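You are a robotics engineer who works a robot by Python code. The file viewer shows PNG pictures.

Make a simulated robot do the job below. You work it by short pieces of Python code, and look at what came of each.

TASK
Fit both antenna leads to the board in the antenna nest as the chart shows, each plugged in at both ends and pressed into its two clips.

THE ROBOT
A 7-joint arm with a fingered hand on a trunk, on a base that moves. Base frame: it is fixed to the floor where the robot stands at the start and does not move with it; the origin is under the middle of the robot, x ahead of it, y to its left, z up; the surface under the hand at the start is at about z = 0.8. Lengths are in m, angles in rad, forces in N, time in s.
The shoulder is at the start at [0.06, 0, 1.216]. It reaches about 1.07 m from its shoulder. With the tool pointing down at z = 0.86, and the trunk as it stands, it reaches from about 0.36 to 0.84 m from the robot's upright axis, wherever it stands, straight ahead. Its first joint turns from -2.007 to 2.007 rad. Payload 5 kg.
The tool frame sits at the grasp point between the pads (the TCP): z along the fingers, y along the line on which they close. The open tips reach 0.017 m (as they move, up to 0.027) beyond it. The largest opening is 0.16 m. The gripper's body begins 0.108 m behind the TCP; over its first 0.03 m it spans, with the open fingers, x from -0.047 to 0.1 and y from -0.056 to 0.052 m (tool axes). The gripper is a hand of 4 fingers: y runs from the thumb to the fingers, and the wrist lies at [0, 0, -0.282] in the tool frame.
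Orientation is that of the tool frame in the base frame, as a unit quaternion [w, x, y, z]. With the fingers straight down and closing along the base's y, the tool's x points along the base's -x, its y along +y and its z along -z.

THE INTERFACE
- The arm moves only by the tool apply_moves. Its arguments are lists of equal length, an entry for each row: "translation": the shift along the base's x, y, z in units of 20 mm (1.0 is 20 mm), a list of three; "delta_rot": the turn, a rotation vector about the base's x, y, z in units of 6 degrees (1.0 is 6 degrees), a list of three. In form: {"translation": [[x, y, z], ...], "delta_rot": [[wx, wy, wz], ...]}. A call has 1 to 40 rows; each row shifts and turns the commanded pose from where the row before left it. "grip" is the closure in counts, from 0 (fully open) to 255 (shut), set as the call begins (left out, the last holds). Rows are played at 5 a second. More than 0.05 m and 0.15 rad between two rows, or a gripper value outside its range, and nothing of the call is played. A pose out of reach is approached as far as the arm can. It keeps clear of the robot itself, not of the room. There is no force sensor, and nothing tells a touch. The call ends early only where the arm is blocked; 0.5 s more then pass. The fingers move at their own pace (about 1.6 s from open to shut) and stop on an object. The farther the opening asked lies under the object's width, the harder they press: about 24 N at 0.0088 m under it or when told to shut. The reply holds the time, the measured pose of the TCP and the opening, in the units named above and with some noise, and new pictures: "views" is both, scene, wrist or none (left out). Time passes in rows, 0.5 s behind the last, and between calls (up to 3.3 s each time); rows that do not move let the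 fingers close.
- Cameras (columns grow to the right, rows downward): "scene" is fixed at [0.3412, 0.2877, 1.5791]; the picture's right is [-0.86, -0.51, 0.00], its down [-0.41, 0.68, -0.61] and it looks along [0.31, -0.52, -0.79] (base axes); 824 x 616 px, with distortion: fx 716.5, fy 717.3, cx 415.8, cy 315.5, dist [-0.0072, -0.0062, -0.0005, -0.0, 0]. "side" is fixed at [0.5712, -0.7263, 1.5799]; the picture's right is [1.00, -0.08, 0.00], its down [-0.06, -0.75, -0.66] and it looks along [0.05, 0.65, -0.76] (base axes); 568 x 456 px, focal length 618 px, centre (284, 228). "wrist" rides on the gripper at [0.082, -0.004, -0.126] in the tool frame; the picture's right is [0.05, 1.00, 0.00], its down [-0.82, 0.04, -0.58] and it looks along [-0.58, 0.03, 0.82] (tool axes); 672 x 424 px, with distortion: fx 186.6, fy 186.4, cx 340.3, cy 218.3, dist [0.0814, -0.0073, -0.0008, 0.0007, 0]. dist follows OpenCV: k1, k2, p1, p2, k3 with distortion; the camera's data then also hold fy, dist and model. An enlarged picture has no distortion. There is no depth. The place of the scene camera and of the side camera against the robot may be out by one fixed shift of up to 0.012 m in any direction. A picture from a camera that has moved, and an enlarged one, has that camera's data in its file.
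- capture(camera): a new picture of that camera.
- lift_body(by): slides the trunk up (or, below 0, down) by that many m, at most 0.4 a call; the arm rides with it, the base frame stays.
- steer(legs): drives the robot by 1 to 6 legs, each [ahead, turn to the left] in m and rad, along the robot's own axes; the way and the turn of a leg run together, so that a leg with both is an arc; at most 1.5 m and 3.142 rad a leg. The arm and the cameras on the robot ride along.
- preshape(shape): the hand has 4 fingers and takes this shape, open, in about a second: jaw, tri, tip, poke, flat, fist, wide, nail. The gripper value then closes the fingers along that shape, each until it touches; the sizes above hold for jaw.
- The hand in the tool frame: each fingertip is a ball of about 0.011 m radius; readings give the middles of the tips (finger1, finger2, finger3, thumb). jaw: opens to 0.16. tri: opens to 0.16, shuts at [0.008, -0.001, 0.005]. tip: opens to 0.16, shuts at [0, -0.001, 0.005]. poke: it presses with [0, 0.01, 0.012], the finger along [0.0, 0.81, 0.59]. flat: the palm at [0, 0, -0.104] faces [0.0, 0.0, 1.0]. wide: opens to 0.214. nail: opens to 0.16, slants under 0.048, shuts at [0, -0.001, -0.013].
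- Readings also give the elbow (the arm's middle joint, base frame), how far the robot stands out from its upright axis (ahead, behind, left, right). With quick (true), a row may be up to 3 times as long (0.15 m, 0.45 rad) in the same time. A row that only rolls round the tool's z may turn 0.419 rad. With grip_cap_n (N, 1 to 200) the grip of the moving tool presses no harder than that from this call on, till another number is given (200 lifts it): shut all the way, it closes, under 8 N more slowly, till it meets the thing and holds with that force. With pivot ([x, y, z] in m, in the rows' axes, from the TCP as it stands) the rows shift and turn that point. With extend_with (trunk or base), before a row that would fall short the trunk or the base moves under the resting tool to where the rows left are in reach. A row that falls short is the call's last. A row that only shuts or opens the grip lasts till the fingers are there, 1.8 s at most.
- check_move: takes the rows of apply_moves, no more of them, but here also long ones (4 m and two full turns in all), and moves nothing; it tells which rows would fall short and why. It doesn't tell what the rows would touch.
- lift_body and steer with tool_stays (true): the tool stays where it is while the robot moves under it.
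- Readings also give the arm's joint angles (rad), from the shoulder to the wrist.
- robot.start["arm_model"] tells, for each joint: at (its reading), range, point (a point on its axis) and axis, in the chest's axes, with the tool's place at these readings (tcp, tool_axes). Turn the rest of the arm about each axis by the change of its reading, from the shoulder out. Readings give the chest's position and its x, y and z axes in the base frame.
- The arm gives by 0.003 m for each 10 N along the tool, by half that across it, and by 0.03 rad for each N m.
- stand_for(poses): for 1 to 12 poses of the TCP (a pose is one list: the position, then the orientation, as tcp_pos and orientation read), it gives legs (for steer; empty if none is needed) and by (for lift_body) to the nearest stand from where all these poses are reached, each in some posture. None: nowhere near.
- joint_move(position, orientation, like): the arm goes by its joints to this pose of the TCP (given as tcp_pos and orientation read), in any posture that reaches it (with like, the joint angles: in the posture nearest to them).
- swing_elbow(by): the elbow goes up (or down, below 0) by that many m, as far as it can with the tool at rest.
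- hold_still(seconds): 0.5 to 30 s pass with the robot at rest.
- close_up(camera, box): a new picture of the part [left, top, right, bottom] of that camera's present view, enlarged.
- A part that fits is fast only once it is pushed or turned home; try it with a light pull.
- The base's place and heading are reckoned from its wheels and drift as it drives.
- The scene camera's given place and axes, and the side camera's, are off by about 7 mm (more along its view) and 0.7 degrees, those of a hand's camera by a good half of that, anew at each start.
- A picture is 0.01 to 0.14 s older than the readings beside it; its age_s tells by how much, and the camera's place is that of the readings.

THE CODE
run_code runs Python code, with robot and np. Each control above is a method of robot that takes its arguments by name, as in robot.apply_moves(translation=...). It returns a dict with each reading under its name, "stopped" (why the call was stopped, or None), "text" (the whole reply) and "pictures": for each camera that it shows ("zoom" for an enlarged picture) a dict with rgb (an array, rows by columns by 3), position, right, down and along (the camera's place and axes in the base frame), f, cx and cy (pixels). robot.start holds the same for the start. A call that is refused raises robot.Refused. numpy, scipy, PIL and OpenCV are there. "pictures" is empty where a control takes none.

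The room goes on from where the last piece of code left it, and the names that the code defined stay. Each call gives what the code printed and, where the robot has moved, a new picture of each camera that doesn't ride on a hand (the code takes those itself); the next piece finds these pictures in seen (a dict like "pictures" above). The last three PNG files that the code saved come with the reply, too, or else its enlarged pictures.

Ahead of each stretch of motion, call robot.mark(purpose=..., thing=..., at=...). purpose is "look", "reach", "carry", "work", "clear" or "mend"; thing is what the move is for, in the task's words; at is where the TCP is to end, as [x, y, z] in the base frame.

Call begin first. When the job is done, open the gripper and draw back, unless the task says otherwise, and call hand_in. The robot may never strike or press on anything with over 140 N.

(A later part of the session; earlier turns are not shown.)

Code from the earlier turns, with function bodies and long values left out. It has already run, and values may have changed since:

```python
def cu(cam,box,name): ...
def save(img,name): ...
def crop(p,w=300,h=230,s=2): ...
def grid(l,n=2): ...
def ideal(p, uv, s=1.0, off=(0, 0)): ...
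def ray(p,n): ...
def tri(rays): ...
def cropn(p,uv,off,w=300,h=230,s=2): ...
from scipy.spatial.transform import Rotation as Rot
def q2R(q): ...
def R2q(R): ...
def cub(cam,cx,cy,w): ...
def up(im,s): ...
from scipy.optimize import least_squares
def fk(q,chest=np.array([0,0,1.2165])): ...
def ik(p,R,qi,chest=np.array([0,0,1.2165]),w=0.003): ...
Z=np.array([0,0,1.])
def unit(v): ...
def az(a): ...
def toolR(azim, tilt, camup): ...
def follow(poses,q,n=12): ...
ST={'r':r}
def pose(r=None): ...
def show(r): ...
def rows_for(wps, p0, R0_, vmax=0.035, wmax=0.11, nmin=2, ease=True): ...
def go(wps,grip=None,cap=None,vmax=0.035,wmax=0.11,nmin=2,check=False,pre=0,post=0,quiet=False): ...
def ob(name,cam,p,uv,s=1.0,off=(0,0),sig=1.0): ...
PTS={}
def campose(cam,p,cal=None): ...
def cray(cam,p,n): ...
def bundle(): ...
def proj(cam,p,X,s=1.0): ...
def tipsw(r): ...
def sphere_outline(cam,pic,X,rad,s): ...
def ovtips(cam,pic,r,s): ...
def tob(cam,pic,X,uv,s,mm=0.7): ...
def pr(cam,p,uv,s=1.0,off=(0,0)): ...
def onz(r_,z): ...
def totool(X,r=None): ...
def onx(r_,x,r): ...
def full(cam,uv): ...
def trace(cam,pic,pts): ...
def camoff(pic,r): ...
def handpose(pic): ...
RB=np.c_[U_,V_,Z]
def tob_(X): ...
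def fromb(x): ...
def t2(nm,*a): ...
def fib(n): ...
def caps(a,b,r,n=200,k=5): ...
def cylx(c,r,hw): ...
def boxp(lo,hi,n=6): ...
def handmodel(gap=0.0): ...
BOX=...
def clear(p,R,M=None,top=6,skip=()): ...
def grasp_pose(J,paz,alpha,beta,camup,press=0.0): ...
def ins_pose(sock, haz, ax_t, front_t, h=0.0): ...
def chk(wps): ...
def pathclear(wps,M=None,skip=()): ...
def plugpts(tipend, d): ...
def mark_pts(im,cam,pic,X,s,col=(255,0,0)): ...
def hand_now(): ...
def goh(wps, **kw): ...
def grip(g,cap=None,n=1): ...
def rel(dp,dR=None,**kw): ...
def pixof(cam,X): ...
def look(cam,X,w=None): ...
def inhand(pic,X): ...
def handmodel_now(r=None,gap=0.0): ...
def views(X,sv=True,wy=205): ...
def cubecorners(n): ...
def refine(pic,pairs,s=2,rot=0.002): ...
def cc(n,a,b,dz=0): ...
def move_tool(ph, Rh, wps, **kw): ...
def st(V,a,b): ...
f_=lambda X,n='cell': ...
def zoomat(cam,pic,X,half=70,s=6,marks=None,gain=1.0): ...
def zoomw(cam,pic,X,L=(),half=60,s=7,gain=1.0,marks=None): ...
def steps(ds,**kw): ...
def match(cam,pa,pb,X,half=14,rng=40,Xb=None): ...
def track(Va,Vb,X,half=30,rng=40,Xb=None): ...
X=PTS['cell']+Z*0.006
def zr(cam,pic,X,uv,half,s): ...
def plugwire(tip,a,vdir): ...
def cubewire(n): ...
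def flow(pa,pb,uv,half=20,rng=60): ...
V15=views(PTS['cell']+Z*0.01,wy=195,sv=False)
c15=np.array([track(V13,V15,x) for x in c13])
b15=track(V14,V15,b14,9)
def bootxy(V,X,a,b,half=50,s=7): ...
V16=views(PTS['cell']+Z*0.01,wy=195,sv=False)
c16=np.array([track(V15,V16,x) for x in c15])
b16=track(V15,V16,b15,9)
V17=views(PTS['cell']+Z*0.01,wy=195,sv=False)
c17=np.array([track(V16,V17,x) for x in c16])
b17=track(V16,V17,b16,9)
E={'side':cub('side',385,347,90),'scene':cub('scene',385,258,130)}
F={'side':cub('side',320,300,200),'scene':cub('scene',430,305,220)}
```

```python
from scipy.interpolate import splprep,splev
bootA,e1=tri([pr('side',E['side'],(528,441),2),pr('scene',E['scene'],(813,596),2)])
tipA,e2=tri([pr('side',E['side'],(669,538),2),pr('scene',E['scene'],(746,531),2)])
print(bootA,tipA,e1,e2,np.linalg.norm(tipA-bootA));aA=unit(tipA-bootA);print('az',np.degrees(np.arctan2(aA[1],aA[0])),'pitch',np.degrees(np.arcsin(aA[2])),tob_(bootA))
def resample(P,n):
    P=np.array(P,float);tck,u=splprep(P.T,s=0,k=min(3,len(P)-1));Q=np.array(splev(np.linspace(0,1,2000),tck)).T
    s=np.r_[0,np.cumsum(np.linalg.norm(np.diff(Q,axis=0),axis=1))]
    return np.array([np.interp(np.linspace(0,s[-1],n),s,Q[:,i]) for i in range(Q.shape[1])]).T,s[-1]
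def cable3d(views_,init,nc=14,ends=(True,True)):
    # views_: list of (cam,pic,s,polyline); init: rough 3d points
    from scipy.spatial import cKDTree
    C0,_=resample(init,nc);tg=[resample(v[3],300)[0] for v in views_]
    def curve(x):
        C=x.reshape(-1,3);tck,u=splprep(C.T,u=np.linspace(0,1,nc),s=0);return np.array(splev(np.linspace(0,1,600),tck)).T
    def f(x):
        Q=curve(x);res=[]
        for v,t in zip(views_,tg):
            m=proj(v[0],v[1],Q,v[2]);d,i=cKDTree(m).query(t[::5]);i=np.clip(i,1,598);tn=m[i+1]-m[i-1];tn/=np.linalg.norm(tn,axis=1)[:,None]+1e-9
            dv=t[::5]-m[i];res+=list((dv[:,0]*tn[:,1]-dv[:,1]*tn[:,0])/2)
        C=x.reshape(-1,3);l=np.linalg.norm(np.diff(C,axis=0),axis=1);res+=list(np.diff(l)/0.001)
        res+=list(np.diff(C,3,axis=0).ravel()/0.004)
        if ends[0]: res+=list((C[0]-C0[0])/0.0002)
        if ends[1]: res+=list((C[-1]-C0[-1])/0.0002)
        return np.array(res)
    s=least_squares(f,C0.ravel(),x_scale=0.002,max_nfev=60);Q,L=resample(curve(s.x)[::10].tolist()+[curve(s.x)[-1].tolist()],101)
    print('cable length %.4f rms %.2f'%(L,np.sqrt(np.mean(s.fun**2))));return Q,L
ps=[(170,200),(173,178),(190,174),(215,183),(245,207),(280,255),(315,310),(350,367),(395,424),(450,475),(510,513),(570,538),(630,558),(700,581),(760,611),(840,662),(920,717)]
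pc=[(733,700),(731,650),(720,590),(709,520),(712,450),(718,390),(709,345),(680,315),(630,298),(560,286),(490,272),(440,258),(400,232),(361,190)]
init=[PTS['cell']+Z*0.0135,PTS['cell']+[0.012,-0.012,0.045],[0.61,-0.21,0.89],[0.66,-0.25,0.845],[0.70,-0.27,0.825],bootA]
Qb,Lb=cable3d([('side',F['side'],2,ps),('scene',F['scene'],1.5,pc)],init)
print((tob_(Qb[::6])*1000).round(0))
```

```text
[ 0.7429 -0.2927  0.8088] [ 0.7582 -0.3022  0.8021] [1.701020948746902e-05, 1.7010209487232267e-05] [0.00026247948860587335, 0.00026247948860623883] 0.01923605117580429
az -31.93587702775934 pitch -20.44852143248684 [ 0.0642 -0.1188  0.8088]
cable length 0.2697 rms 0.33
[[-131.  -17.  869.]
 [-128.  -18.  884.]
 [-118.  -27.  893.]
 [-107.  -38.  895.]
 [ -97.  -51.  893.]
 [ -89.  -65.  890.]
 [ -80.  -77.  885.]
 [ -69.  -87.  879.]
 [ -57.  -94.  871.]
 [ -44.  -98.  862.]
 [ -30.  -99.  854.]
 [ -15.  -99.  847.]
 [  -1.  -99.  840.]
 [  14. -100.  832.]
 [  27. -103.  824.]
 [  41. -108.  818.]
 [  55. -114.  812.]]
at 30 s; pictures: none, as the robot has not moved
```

```python
from scipy.spatial import cKDTree
CABLES=[Qb]
def cabclear(p,R,M,skipend=0):
    W=p+np.vstack(list(M.values()))@R.T
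    return round(1000*min(cKDTree(W).query(Q)[0].min() for Q in CABLES),1) if CABLES else 99
def pathclear(wps,M=None,skip=()):
    p,R=pose();T,W=rows_for(wps,p,R,0.015,0.08,ease=False);worst=[];cab=[];M=M or handmodel()
    for t,w in zip(T,W):
        p=p+np.array(t)*0.02;R=Rot.from_rotvec(np.array(w)*np.radians(6)).as_matrix()@R
        worst.append(clear(p,R,M,top=1,skip=skip)[0]+(p.round(3),));cab.append(float(cabclear(p,R,M)))
    print('path',[w[0] for w in worst],min(worst,key=lambda a:a[0]));print('cable',cab)
def grasp2(tip,a,alpha,camup,back=0.013,beta=0,dz=0.0):
    # nail edge centre 'back' from the pin tip, level with the hex's axis
    paz=np.degrees(np.arctan2(a[1],a[0]));pit=np.degrees(np.arcsin(-a[2]))
    R=toolR(paz,alpha-pit,camup)
    if beta:
        h=az(paz);sgn=np.sign((Rot.from_rotvec(h*0.01).as_matrix()@R)[2,1]);R=Rot.from_rotvec(h*sgn*np.radians(beta)).as_matrix()@R
    hexc=tip-a*0.0095;sx=1 if camup else -1
    return hexc+Z*dz-R@np.array([sx*(back-0.0095),-0.0018,-0.0015]),R
pg,Rg=grasp2(tipA,aA,12,False);print(pg,clear(pg,Rg,handmodel(0.018),top=7),cabclear(pg,Rg,handmodel(0.018)))
a14=unit([-np.cos(np.radians(14)),0,np.sin(np.radians(14))]);fr_t=np.array([-0.008,-0.0018,-0.001])
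Mh=handmodel();Mh={k:v+[0,-0.0015,0] if k[0] in 'ft' else v for k,v in Mh.items()}
for hz in (262,272,282,292,302):
    pi_,Ri=ins_pose(PTS['antB'],hz,a14,fr_t);print(hz,clear(pi_,Ri,Mh,top=13)[2:])
pi_,Ri=ins_pose(PTS['antB'],280,a14,fr_t)
p,R=pose()
def slerp(Ra,Rb,s): return Rot.from_rotvec(Rot.from_matrix(Rb@Ra.T).as_rotvec()*s).as_matrix()@Ra
wps=[(p+[-0.012,0.002,0.012],R),(p+[-0.018,0.002,0.05],R),(np.array([0.575,-0.185,0.95]),slerp(R,Rg,0.3)),(np.array([0.70,-0.27,0.925]),slerp(R,Rg,0.85)),(pg+Z*0.06,Rg),(pg+Z*0.018,Rg)]
pathclear(wps,handmodel(0.018))
w2=wps+[(pg,Rg),(pg+Z*0.04,Rg),(pi_+Z*0.04,Ri),(pi_,Ri)];chk(w2)
follow([('w%d'%i,a,b) for i,(a,b) in enumerate(w2)],np.array(ST['r']['joint angles']));
```

```text
[ 0.7484 -0.294   0.8044] [(-6.1, 'park3', 'chart'), (4.0, 'tnail', 'table'), (4.4, 'fnail', 'table'), (5.0, 'ftip', 'table'), (5.0, 'ttip', 'table'), (6.8, 'park1', 'orange'), (10.5, 'tdip', 'table')] 10.6
262 [(3.1, 'ttip', 'antB'), (3.3, 'tnail', 'antB'), (3.4, 'fnail', 'antB'), (17.9, 'fdip', 'bar'), (23.9, 'box', 'tray'), (25.1, 'park3', 'table'), (39.2, 'palm', 'table'), (58.1, 'park1', 'chart'), (126.2, 'cam', 'clipB1')]
272 [(3.2, 'tnail', 'antB'), (3.3, 'fnail', 'antB'), (5.4, 'tdip', 'railB'), (20.0, 'fdip', 'bar'), (23.8, 'box', 'tray'), (25.1, 'park3', 'table'), (38.3, 'palm', 'tray'), (59.3, 'park1', 'chart'), (126.7, 'cam', 'antB')]
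282 [(3.2, 'ttip', 'antB'), (3.5, 'ftip', 'antB'), (7.6, 'tdip', 'railB'), (21.7, 'park3', 'orange'), (21.9, 'fdip', 'bar'), (27.3, 'box', 'tray'), (38.1, 'palm', 'tray'), (63.7, 'park1', 'chart'), (126.4, 'cam', 'antB')]
292 [(3.5, 'ttip', 'antB'), (3.9, 'ftip', 'antB'), (10.8, 'tdip', 'railB'), (18.3, 'palm', 'chart'), (18.4, 'park3', 'orange'), (22.8, 'fdip', 'bar'), (31.5, 'box', 'table'), (69.1, 'park1', 'chart'), (126.2, 'cam', 'antB')]
302 [(2.3, 'fnail', 'antB'), (3.7, 'ttip', 'antB'), (4.0, 'ftip', 'antB'), (13.5, 'tdip', 'railB'), (18.4, 'park3', 'orange'), (22.5, 'fdip', 'bar'), (26.1, 'box', 'chart'), (75.6, 'park1', 'chart'), (126.1, 'cam', 'antB')]
path [13.6, 26.9, 41.2, 54.2, 58.0, 63.5, 70.3, 78.3, 86.5, 91.8, 92.5, 89.3, 87.6, 87.0, 84.0, 82.9, 80.6, 77.3, 76.1, 77.3, 76.2, 72.3, 71.1, 58.5, 42.7, 27.1, 18.6, 11.0, 3.4] (3.4, 'park3', 'chart', array([ 0.748, -0.294,  0.822]))
cable [14.0, 18.3, 24.9, 32.8, 34.7, 37.3, 40.7, 44.8, 49.4, 52.0, 49.1, 47.3, 47.2, 48.8, 52.0, 56.3, 61.3, 66.5, 71.9, 77.6, 78.4, 74.2, 70.0, 66.0, 62.1, 56.8, 44.3, 31.2, 19.0]
12 would fall short: row 6, 7, 8, 9, 10, 11, 12 (row 6: the arm is stretched; short by 0.008 m and 0.017 rad; no clear posture reaches the last pose from here; it does with the base 0.2 m ahead and 0.0 to the left; with extend_with the robot looks for a place from which the rows are in reach)
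fingertips at the last pose, as now bent (base frame): [[0.803, -0.165, 0.893], [0.703, -0.197, 0.865], [0.806, -0.181, 0.835], [0.681, -0.204, 0.866]]
w0 turn 0 err 0.0000 [ 1.22  1.38  0.51  2.35 -0.15 -1.63 -1.83] elbow [ 0.21 -0.36  1.26]
w1 turn 0 err 0.0000 [ 1.25  1.28  0.55  2.44 -0.12 -1.61 -1.84] elbow [ 0.2  -0.35  1.29]
w2 turn 26 err 0.0000 [ 1.14  0.77  0.73  2.44  0.29 -0.86 -1.9 ] elbow [ 0.21 -0.25  1.47]
w3 turn 48 err 0.0000 [ 0.23  0.97 -0.31  1.28  0.1   1.03 -1.97] elbow [ 0.39 -0.09  1.41]
w4 turn 13 err 0.0066 [ 0.37  1.57 -0.4   0.2  -0.16  1.84 -2.05] elbow [ 0.41 -0.15  1.18]
w5 turn 0 err 0.0102 [ 0.37  1.62 -0.41  0.2  -0.1   1.75 -2.01] elbow [ 0.41 -0.15  1.16]
w6 turn 0 err 0.0123 [ 0.37  1.65 -0.45  0.2  -0.05  1.72 -2.  ] elbow [ 0.41 -0.15  1.15]
w7 turn 0 err 0.0119 [ 0.36  1.6  -0.51  0.2  -0.03  1.8  -2.04] elbow [ 0.41 -0.15  1.17]
w8 turn 81 err 0.0663 [ 0.58  1.75 -0.31  0.2  -0.01  2.86 -1.97] elbow [ 0.37 -0.21  1.11]
w9 turn 0 err 0.0658 [ 0.57  1.8  -0.4   0.2   0.18  2.73 -1.9 ] elbow [ 0.36 -0.21  1.09]
at 30 s; pictures: scene, side
```

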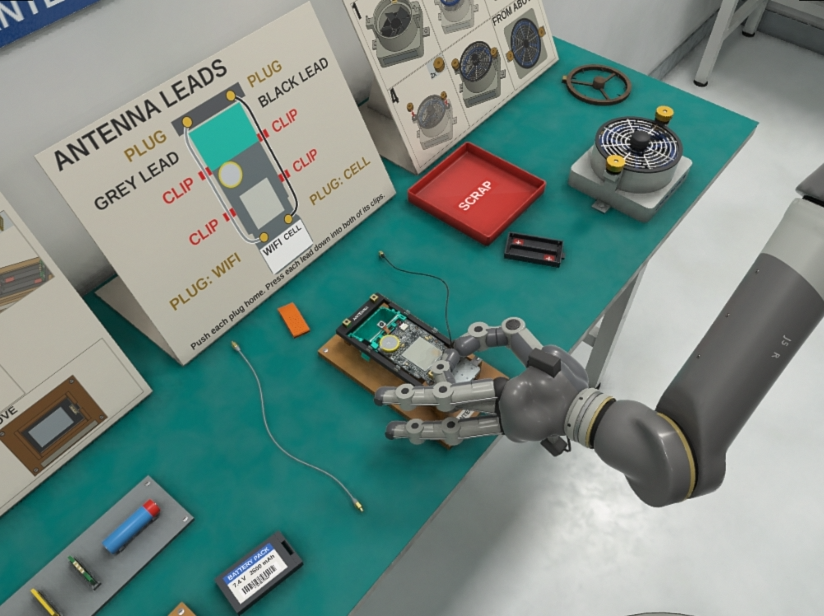

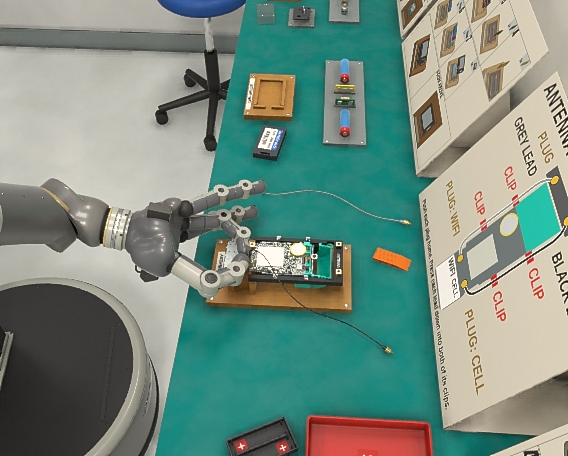

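```python
def yawv(v,deg): return Rot.from_rotvec(Z*np.radians(deg)).apply(v)
def grasp3(tip,a,tilt,camup,dyaw=0,back=0.013,beta=0,dz=0.0):
    paz=np.degrees(np.arctan2(a[1],a[0]))+dyaw
    R=toolR(paz,tilt,camup)
    if beta:
        h=az(paz);sgn=np.sign((Rot.from_rotvec(h*0.01).as_matrix()@R)[2,1]);R=Rot.from_rotvec(h*sgn*np.radians(beta)).as_matrix()@R
    hexc=tip-a*0.0095;sx=1 if camup else -1
    return hexc+Z*dz-R@np.array([sx*(back-0.0095),-0.0015,-0.0015]),R
pg,Rg=grasp3(tipA,aA,0,False,13,dz=-0.0003);print(pg,clear(pg,Rg,handmodel(0.018),top=8),cabclear(pg,Rg,handmodel(0.018)))
for hz in (225,232,240,247,255):
    pi_,Ri=ins_pose(PTS['antB'],hz,a14,fr_t);print(hz,clear(pi_,Ri,Mh,top=8))
pi_,Ri=ins_pose(PTS['antB'],238,a14,fr_t)
wps=[(p+[-0.012,0.002,0.012],R),(p+[-0.012,-0.002,0.045],slerp(R,Rg,0.05)),(np.array([0.59,-0.195,0.935]),slerp(R,Rg,0.3)),(np.array([0.70,-0.27,0.905]),slerp(R,Rg,0.85)),(pg+Z*0.045,Rg),(pg+Z*0.018,Rg)]
pathclear(wps,handmodel(0.018))
w2=wps+[(pg,Rg),(pg+Z*0.04,Rg),(pi_+Z*0.04,Ri),(pi_,Ri)];chk(w2)
follow([('w%d'%i,a,b) for i,(a,b) in enumerate(w2)],np.array(ST['r']['joint angles']));
```

```text
[ 0.7478 -0.2949  0.8036] [(2.1, 'park1', 'orange'), (4.3, 'ftip', 'table'), (4.3, 'tnail', 'table'), (4.3, 'ttip', 'table'), (4.5, 'fnail', 'table'), (4.7, 'park3', 'table'), (11.5, 'tdip', 'table'), (13.8, 'fdip', 'table')] 10.2
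225 [(2.0, 'tnail', 'antB'), (2.4, 'fnail', 'antB'), (2.5, 'tdip', 'teal'), (3.5, 'ftip', 'antB'), (4.1, 'ttip', 'antB'), (14.8, 'fdip', 'bar'), (25.1, 'park3', 'table'), (31.5, 'box', 'table')]
232 [(2.3, 'tnail', 'antB'), (2.4, 'tdip', 'teal'), (2.7, 'fnail', 'antB'), (3.2, 'ftip', 'antB'), (4.0, 'ttip', 'antB'), (14.7, 'fdip', 'bar'), (25.1, 'park3', 'table'), (31.5, 'box', 'table')]
240 [(2.3, 'tdip', 'teal'), (2.7, 'tnail', 'antB'), (3.0, 'ftip', 'antB'), (3.1, 'fnail', 'antB'), (3.6, 'ttip', 'antB'), (15.1, 'fdip', 'bar'), (25.1, 'park3', 'table'), (31.5, 'box', 'table')]
247 [(2.1, 'tdip', 'teal'), (3.0, 'ftip', 'antB'), (3.0, 'tnail', 'antB'), (3.2, 'ttip', 'antB'), (3.3, 'fnail', 'antB'), (15.6, 'fdip', 'bar'), (24.6, 'box', 'tray'), (25.1, 'park3', 'table')]
255 [(1.6, 'tdip', 'clipB1'), (2.9, 'ftip', 'antB'), (3.0, 'ttip', 'antB'), (3.2, 'tnail', 'antB'), (3.4, 'fnail', 'antB'), (16.7, 'fdip', 'bar'), (23.3, 'box', 'tray'), (25.1, 'park3', 'table')]
path [13.8, 28.0, 43.3, 49.2, 52.4, 58.0, 65.3, 71.6, 66.8, 63.3, 61.6, 59.0, 56.0, 55.0, 51.9, 48.3, 46.4, 38.7, 34.8, 35.5, 40.0, 44.7, 31.9, 17.6] (13.8, 'fdip', 'clampG', array([ 0.557, -0.162,  0.875]))
cable [14.1, 17.7, 23.2, 26.5, 26.3, 28.8, 33.3, 36.2, 34.3, 34.8, 37.3, 41.2, 45.6, 50.2, 54.9, 60.0, 64.3, 60.6, 55.6, 50.8, 46.1, 40.9, 29.4, 17.5]
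13 would fall short: row 8, 9, 10 (row 8: the arm is stretched; short by 0.014 m and 0.244 rad; another posture of the arm reaches the last pose; with extend_with the robot looks for a place from which the rows are in reach)
fingertips at the last pose, as now bent (base frame): [[0.792, -0.247, 0.893], [0.697, -0.203, 0.865], [0.784, -0.26, 0.835], [0.675, -0.193, 0.866]]
w0 turn 0 err 0.0000 [ 1.22  1.38  0.51  2.35 -0.15 -1.63 -1.83] elbow [ 0.21 -0.36  1.26]
w1 turn 4 err 0.0000 [ 1.23  1.23  0.57  2.44 -0.06 -1.53 -1.84] elbow [ 0.21 -0.35  1.31]
w2 turn 19 err 0.0000 [ 1.11  0.84  0.66  2.38  0.17 -0.89 -1.9 ] elbow [ 0.22 -0.27  1.45]
w3 turn 42 err 0.0000 [ 0.31  0.91 -0.16  1.43  0.09  0.73 -2.06] elbow [ 0.37 -0.11  1.42]
w4 turn 11 err 0.0000 [ 0.32  1.31 -0.24  0.76 -0.1   1.28 -2.1 ] elbow [ 0.42 -0.13  1.28]
w5 turn 0 err 0.0000 [ 0.32  1.36 -0.23  0.73 -0.09  1.26 -2.09] elbow [ 0.42 -0.13  1.26]
w6 turn 0 err 0.0000 [ 0.33  1.4  -0.23  0.7  -0.09  1.25 -2.08] elbow [ 0.42 -0.13  1.24]
w7 turn 0 err 0.0000 [ 0.32  1.32 -0.23  0.76 -0.1   1.28 -2.1 ] elbow [ 0.42 -0.13  1.28]
w8 turn 121 err 0.0081 [ 0.73  1.34  0.04  1.18  0.74  1.73 -1.48] elbow [ 0.35 -0.26  1.27]
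w9 turn 0 err 0.0000 [ 0.73  1.43  0.04  1.1   0.74  1.73 -1.49] elbow [ 0.35 -0.26  1.23]
at 30 s; pictures: scene, side
```

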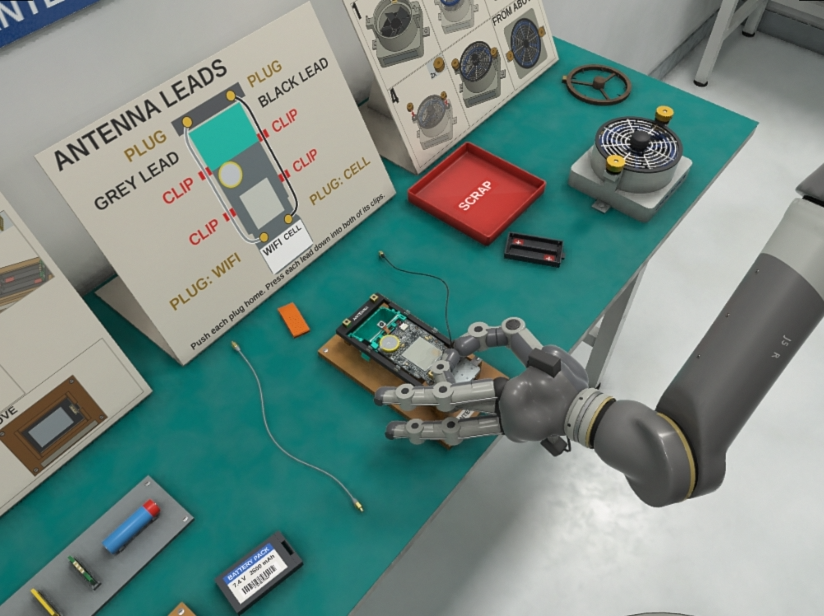

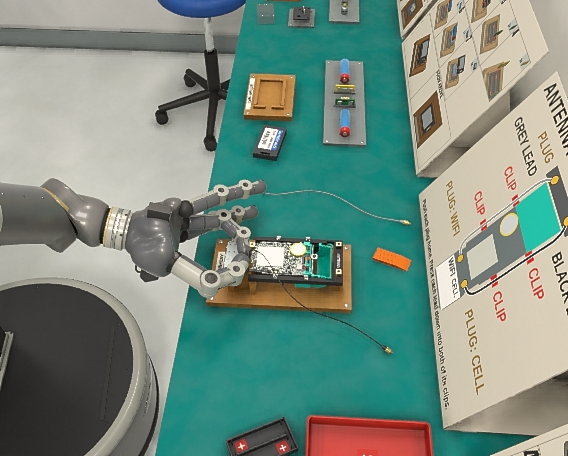

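```python
BOX['orange']=([.056,.025,.8],[.12,.05,.807])
robot.mark(purpose='clear',thing='black lead plug in CELL',at=wps[1][0].round(4).tolist())
r=go(wps[:1],grip=226,cap=5,pre=1,vmax=0.008,quiet=True)
robot.mark(purpose='reach',thing='other plug of the black lead',at=pg.round(4).tolist())
r=go(wps[1:],vmax=0.03,wmax=0.11)
V=views(tipA)
im=ovtips('wrist',V['tips'],r,2);mark_pts(im,'wrist',V['tips'],plugpts(tipA,aA),2);save(im,'a')
Pc={'side':look('side',PTS['cell']),'scene':look('scene',PTS['cell'])}
```

```text
err mm [ 0.   1.6 -0.7] deg [ 0.13 -0.1  -0.18]
t 36.3 stopped None tcp [0.7458, -0.2942, 0.8212] q [0.0, 0.162, 0.987, -0.001] open 0.0186 
 tips [[0.0295, 0.1248, -0.0152], [-0.0002, 0.0202, -0.0113], [-0.0309, 0.1235, -0.0132], [-0.0005, -0.0221, -0.0137]] 
 joints [0.304, 1.363, -0.279, 0.744, -0.033, 1.251, -2.108] chest [-0.0004, 0.0005, 1.2187]
 err mm [-2.   0.7 -0.4] deg [-0.11  0.02  0.29]
at 36 s; pictures: scene, side, b.png, c.png, a.png
```

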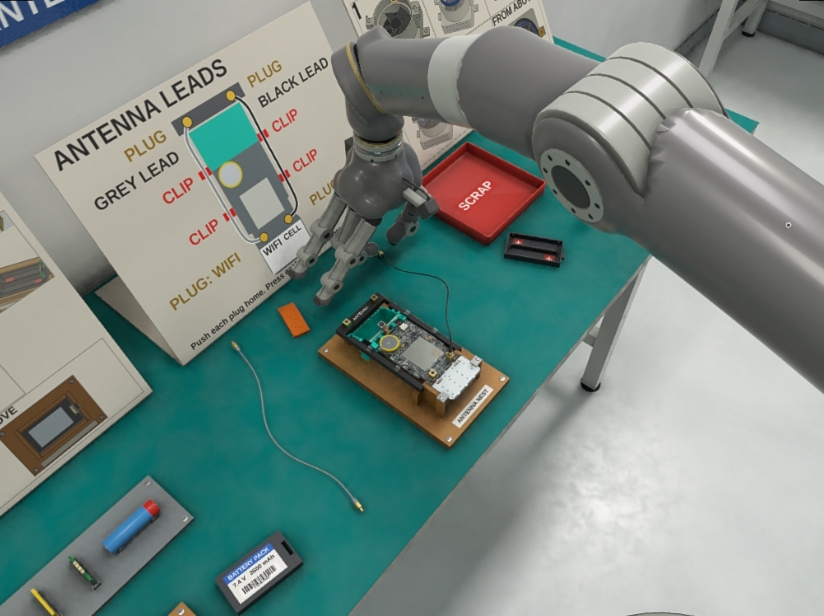

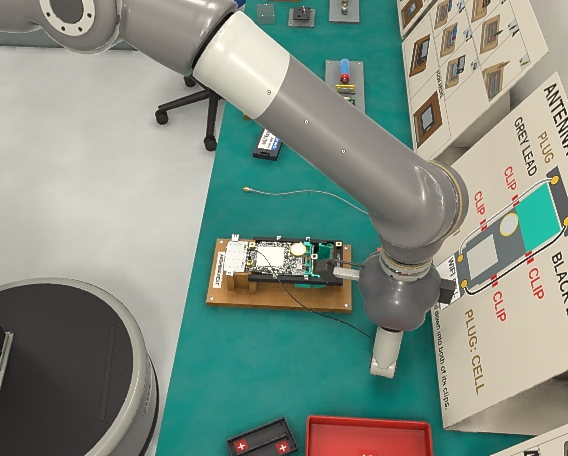

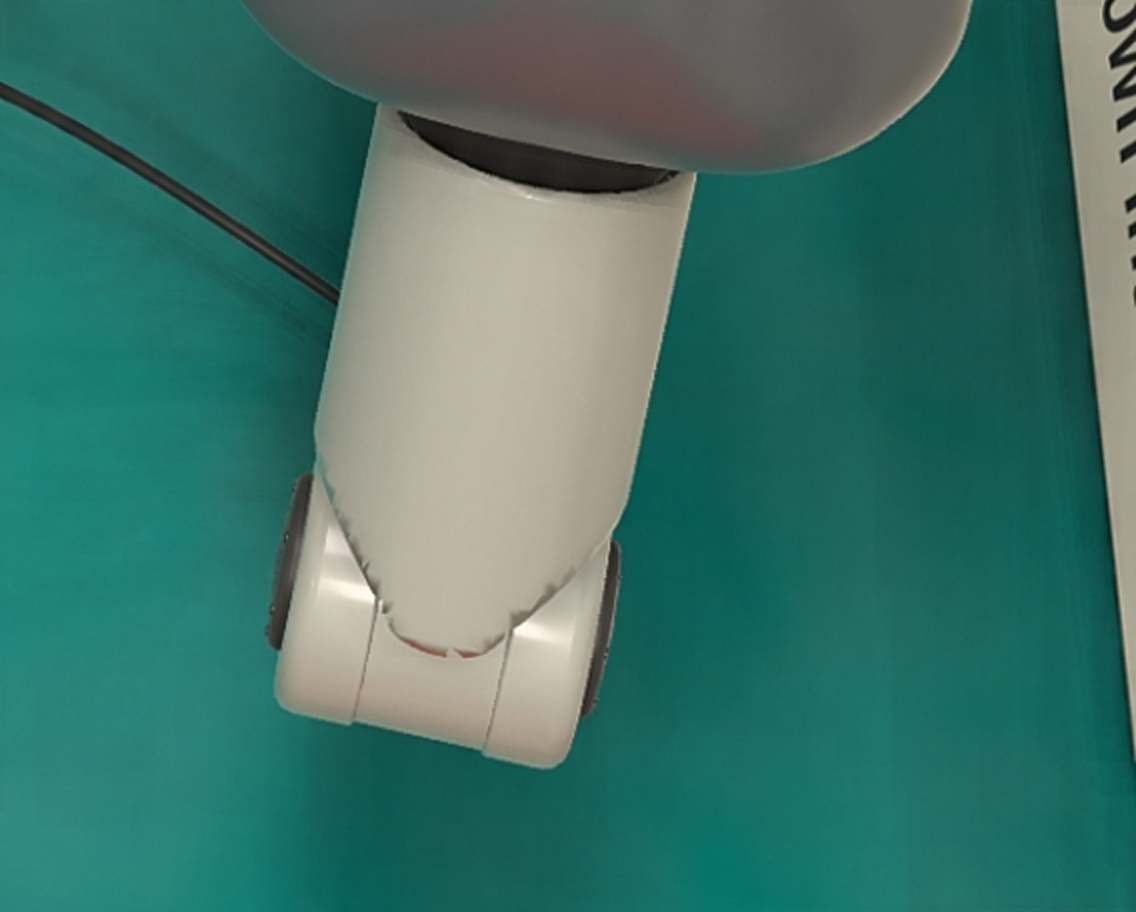

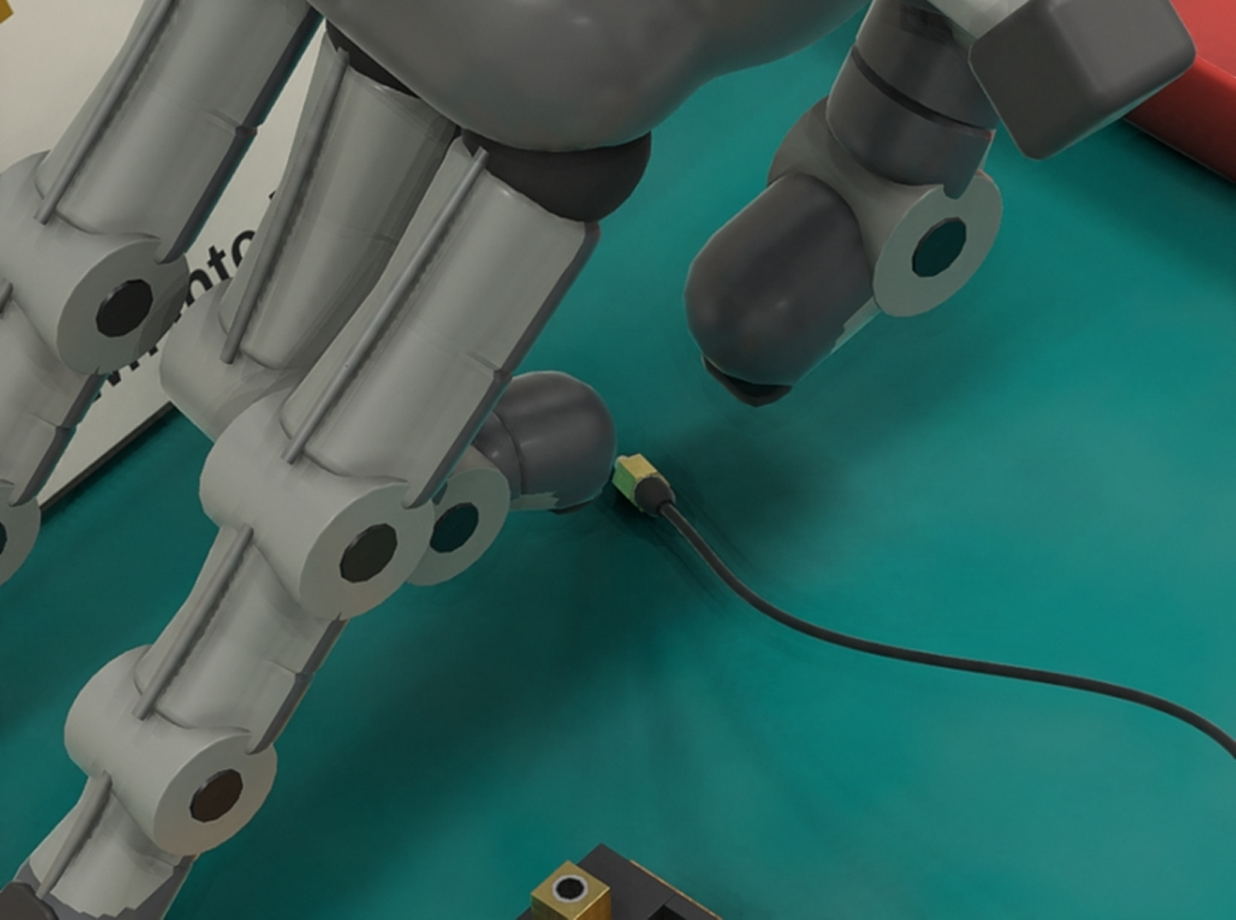

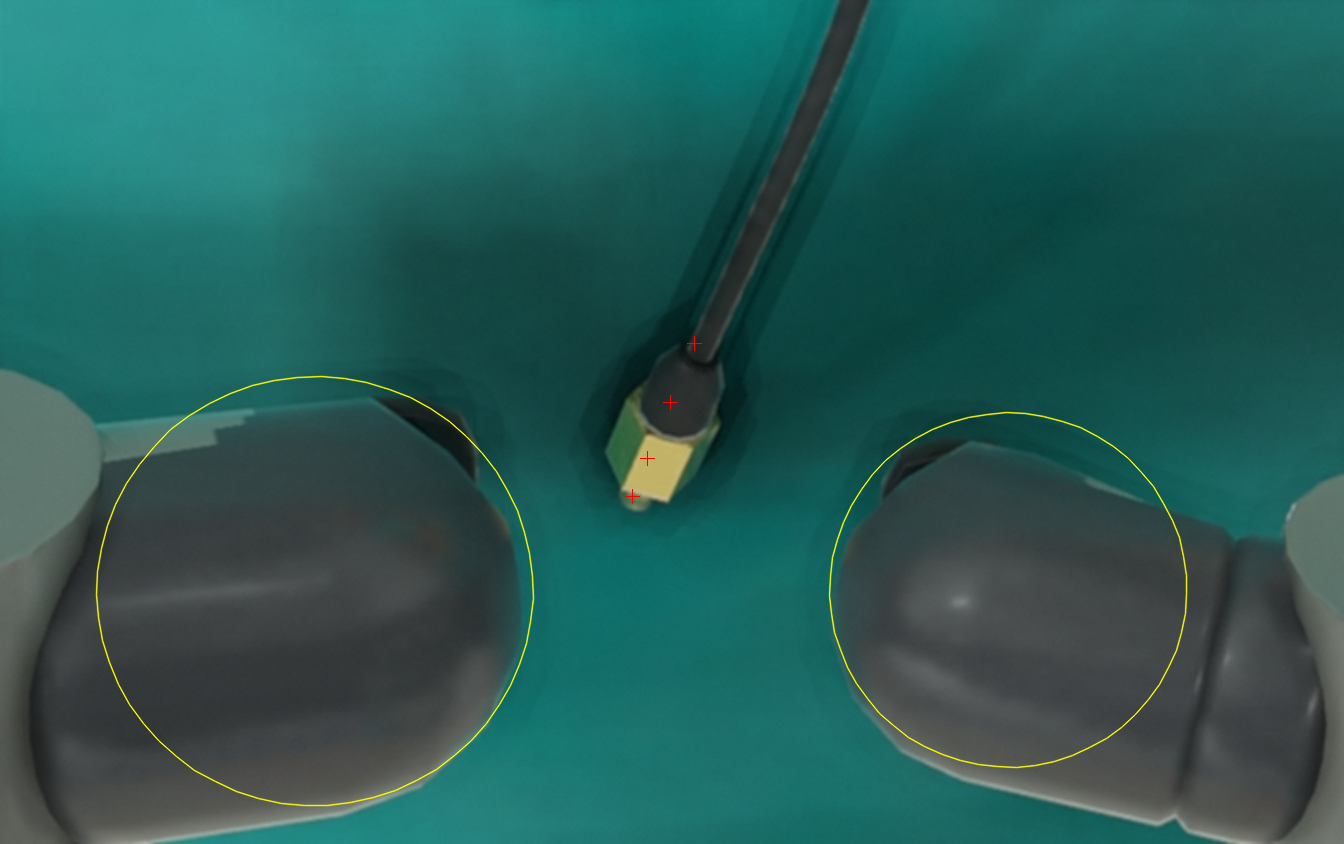

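```python
def fixhand(V,wpairs=(),tool=(),sig=0.001):
    # wpairs: (world point, pixel in V['tips'] x2); tool: (cam, point in hand, pixel)
    pic=V['tips'];ph,Rh=handpose(pic);o,R=campose('wrist',pic)
    def f(x):
        res=list(x/sig)
        for X,uv in wpairs:
            v=(X-o-x)@R;res+=list((v[:2]/v[2]-ideal(pic,uv,2))*v[2]/0.00025)
        for cam,t,uv in tool:
            oo,RR=campose(cam,V[cam]);v=(ph+x+Rh@np.array(t)-oo)@RR
            res+=list((v[:2]/v[2]-ideal(V[cam],uv,2 if cam=='side' else 1.5))*v[2]/0.0005)
        return np.array(res)
    s=least_squares(f,np.zeros(3),x_scale=0.001);print('hand fix mm',(s.x*1000).round(2),s.fun[3:].round(1))
    q=dict(pic);q['position']=pic['position']+s.x;V['fix']=q
    return ph+s.x,Rh
ph,Rh=fixhand(V,[(bootA,(702,355)),(tipA,(636,503))],[('scene',(0.0135,-0.045,-0.0219),(939,247)),('scene',(0.0130,0.0432,-0.0232),(455,527))])
print(ph,pg)
save(np.hstack([zoomw('side',Pc['side'],X,(),50,7,1.3),zoomw('scene',Pc['scene'],X,(),50,7,1.3)]),'c')
r=move_tool(ph,Rh,[(pg+Z*0.008,Rg),(pg,Rg)],vmax=0.006)
V=views(tipA,sv=False);save(up(V['tips']['rgb'],2),'a');save(up(V['scene']['rgb'],1.5),'b')
```

```text
hand fix mm [-0.08 -0.28 -1.45] [-0.8 -1.1 -0.3  1.  -1.4  0.7  3.2 -2.1]
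[ 0.7474 -0.295   0.8193] [ 0.7478 -0.2949  0.8036]
t 37.6 stopped None tcp [0.7487, -0.2953, 0.8068] q [0.0, 0.162, 0.987, 0.0] open 0.0186 
 tips [[0.0295, 0.1248, -0.0152], [-0.0002, 0.0202, -0.0113], [-0.0309, 0.1235, -0.0132], [-0.0005, -0.0221, -0.0137]] 
 joints [0.309, 1.4, -0.276, 0.705, -0.035, 1.25, -2.103] chest [-0.0001, 0.0003, 1.2187]
 err mm [ 2.5 -1.2  1.3] deg [0.02 0.04 0.23]
at 38 s; pictures: scene, side, c.png, a.png, b.png
```

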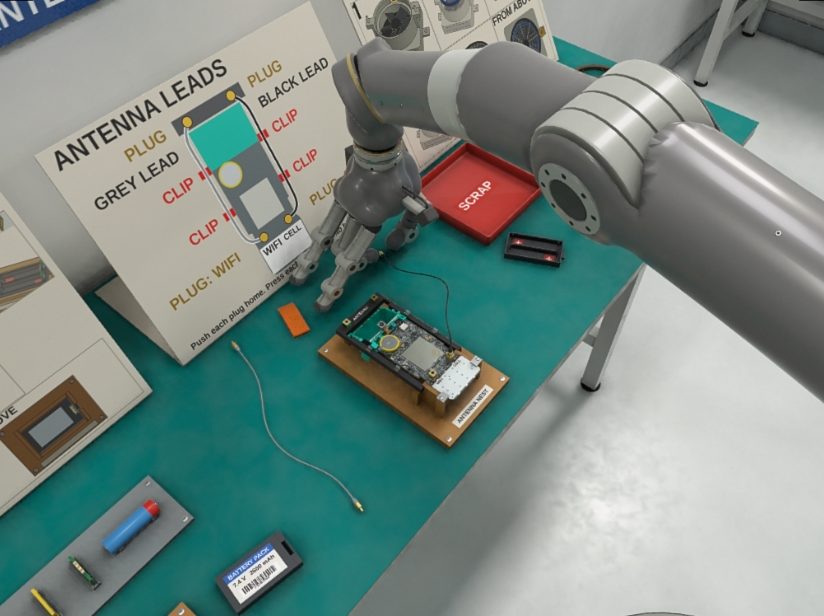

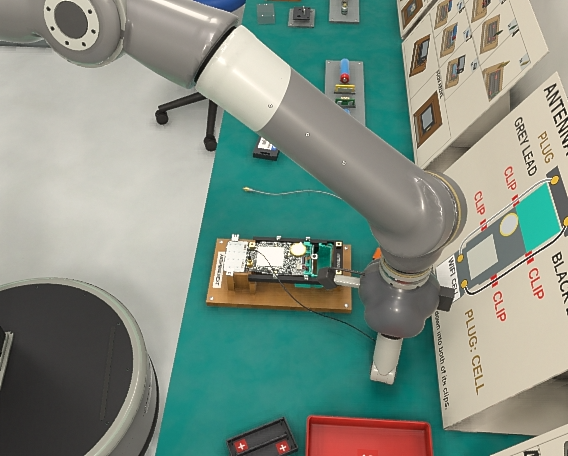

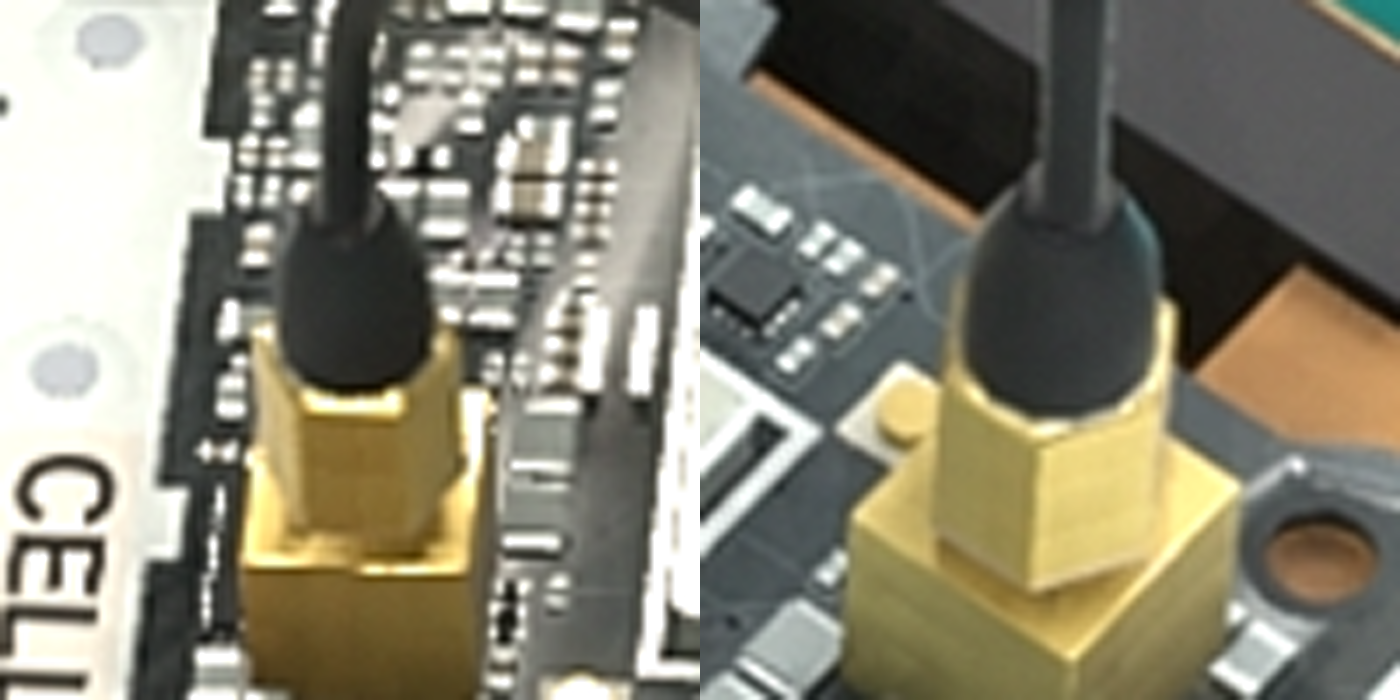

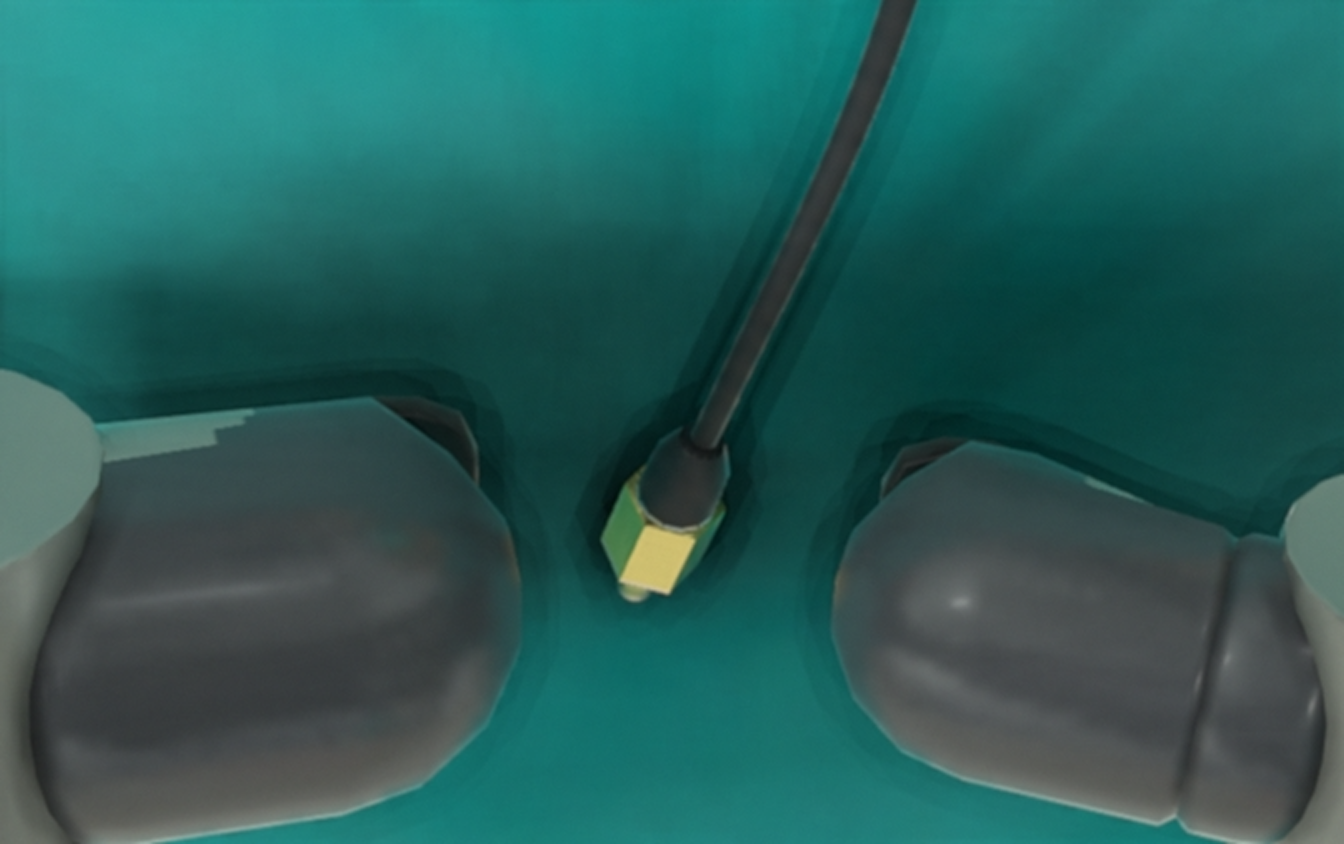

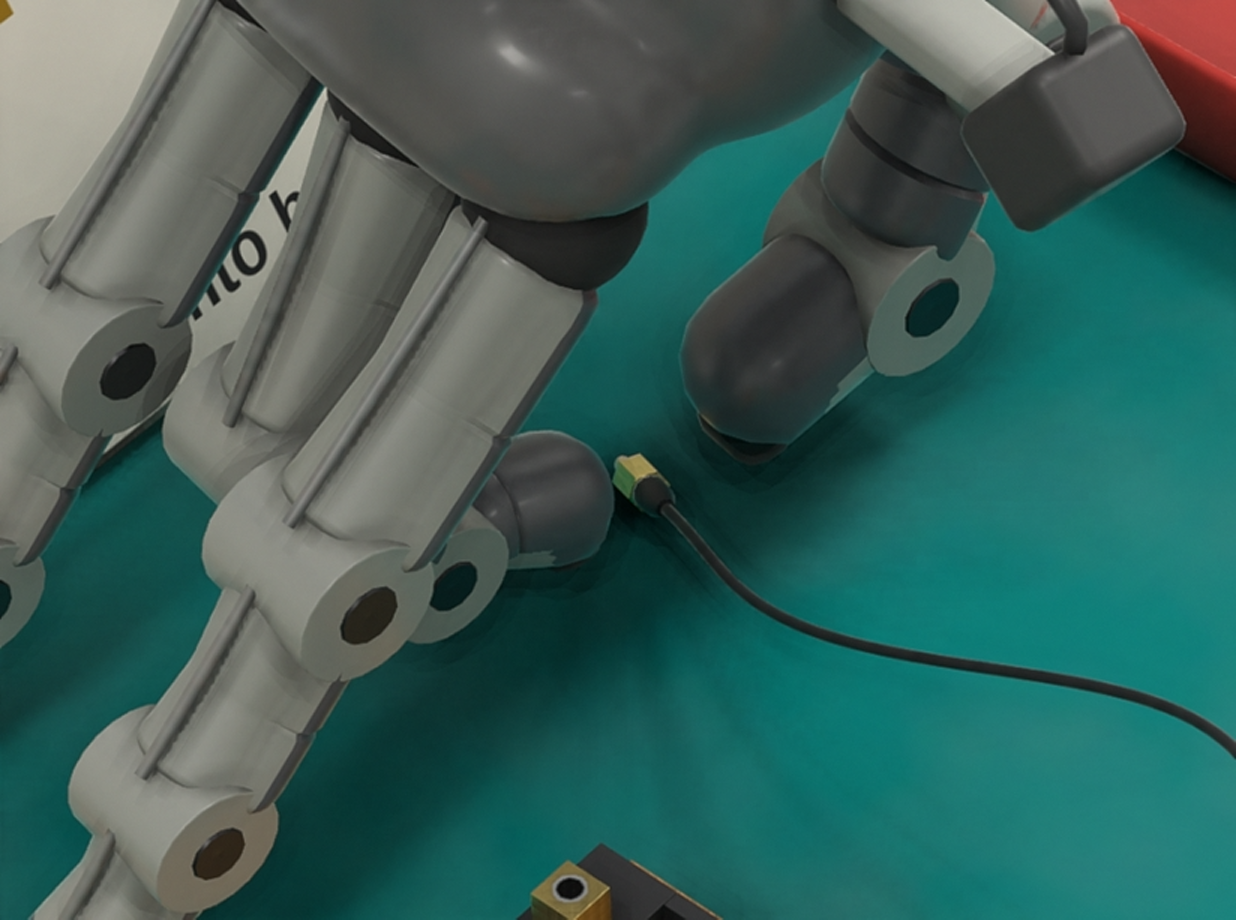

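```python
ph,Rh=fixhand(V,[(bootA,(706,441)),(tipA,(634,593))],[('scene',(0.0135,-0.045,-0.0219),(932,307))])
print(ph,pg,'hex centre in hand',(tipA-aA*0.0095-ph)@Rh,'junction',(tipA-aA*0.012-ph)@Rh)
```

```text
hand fix mm [-0.11 -0.16  0.54] [-0.3 -0.7  0.4  0.9 -0.4  0. ]
[ 0.7485 -0.2958  0.8057] [ 0.7478 -0.2949  0.8036] hex centre in hand [-0.0025 -0.0009  0.0003] junction [-0.0002 -0.0004 -0.0006]
at 38 s; pictures: none, as the robot has not moved
```

```python
r=steps([Rh@[0.0005,0.0003,0.0014],Rh@[0.0003,0.0002,0.0014]])
r=grip(255,5)
Va=views(tipA,sv=False)
robot.mark(purpose='carry',thing='black lead plug to its antenna socket',at=pi_.round(4).tolist())
r=rel([-0.004,0.003,0.024],vmax=0.008)
Vb=views(tipA+Z*0.024,sv=False)
save(np.vstack([Va['tips']['rgb'][100:400],Vb['tips']['rgb'][100:400]]).repeat(2,0).repeat(2,1),'a');save(up(Vb['scene']['rgb'],1.5),'b')
```

```text
t 38.2 stopped None tcp [0.7483, -0.2971, 0.803] q [0.0, 0.162, 0.987, 0.0] open 0.0186 
 tips [[0.0295, 0.1248, -0.0152], [-0.0002, 0.0202, -0.0113], [-0.0309, 0.1235, -0.0132], [-0.0005, -0.0221, -0.0137]] 
 joints [0.311, 1.405, -0.276, 0.703, -0.033, 1.246, -2.101] chest [-0.0002, 0.0002, 1.2187]
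 moved [-0.4 -1.8 -3.8] asked [-0.6  0.7 -2.8]
t 39.5 stopped None tcp [0.7483, -0.2971, 0.8035] q [0.0, 0.162, 0.987, 0.0] open 0.0001 
 tips [[0.0299, 0.1223, -0.0133], [0.0006, 0.0091, -0.0107], [-0.0293, 0.1199, -0.0102], [0.0001, -0.0143, -0.0143]] 
 joints [0.311, 1.403, -0.276, 0.705, -0.033, 1.244, -2.101] chest [-0.0002, 0.0003, 1.2187]
t 41.1 stopped None tcp [0.7433, -0.2915, 0.8279] q [0.0, 0.162, 0.987, 0.0] open 0.0001 
 tips [[0.0294, 0.0994, 0.0024], [-0.0002, 0.0079, -0.0126], [-0.0296, 0.1099, -0.0029], [0.0001, -0.0143, -0.0143]] 
 joints [0.298, 1.328, -0.272, 0.796, -0.033, 1.227, -2.105] chest [-0.0002, 0.0004, 1.2187]
 err mm [-1.   2.6  0.4] deg [0. 0. 0.]
at 41 s; pictures: scene, side, a.png, b.png
```

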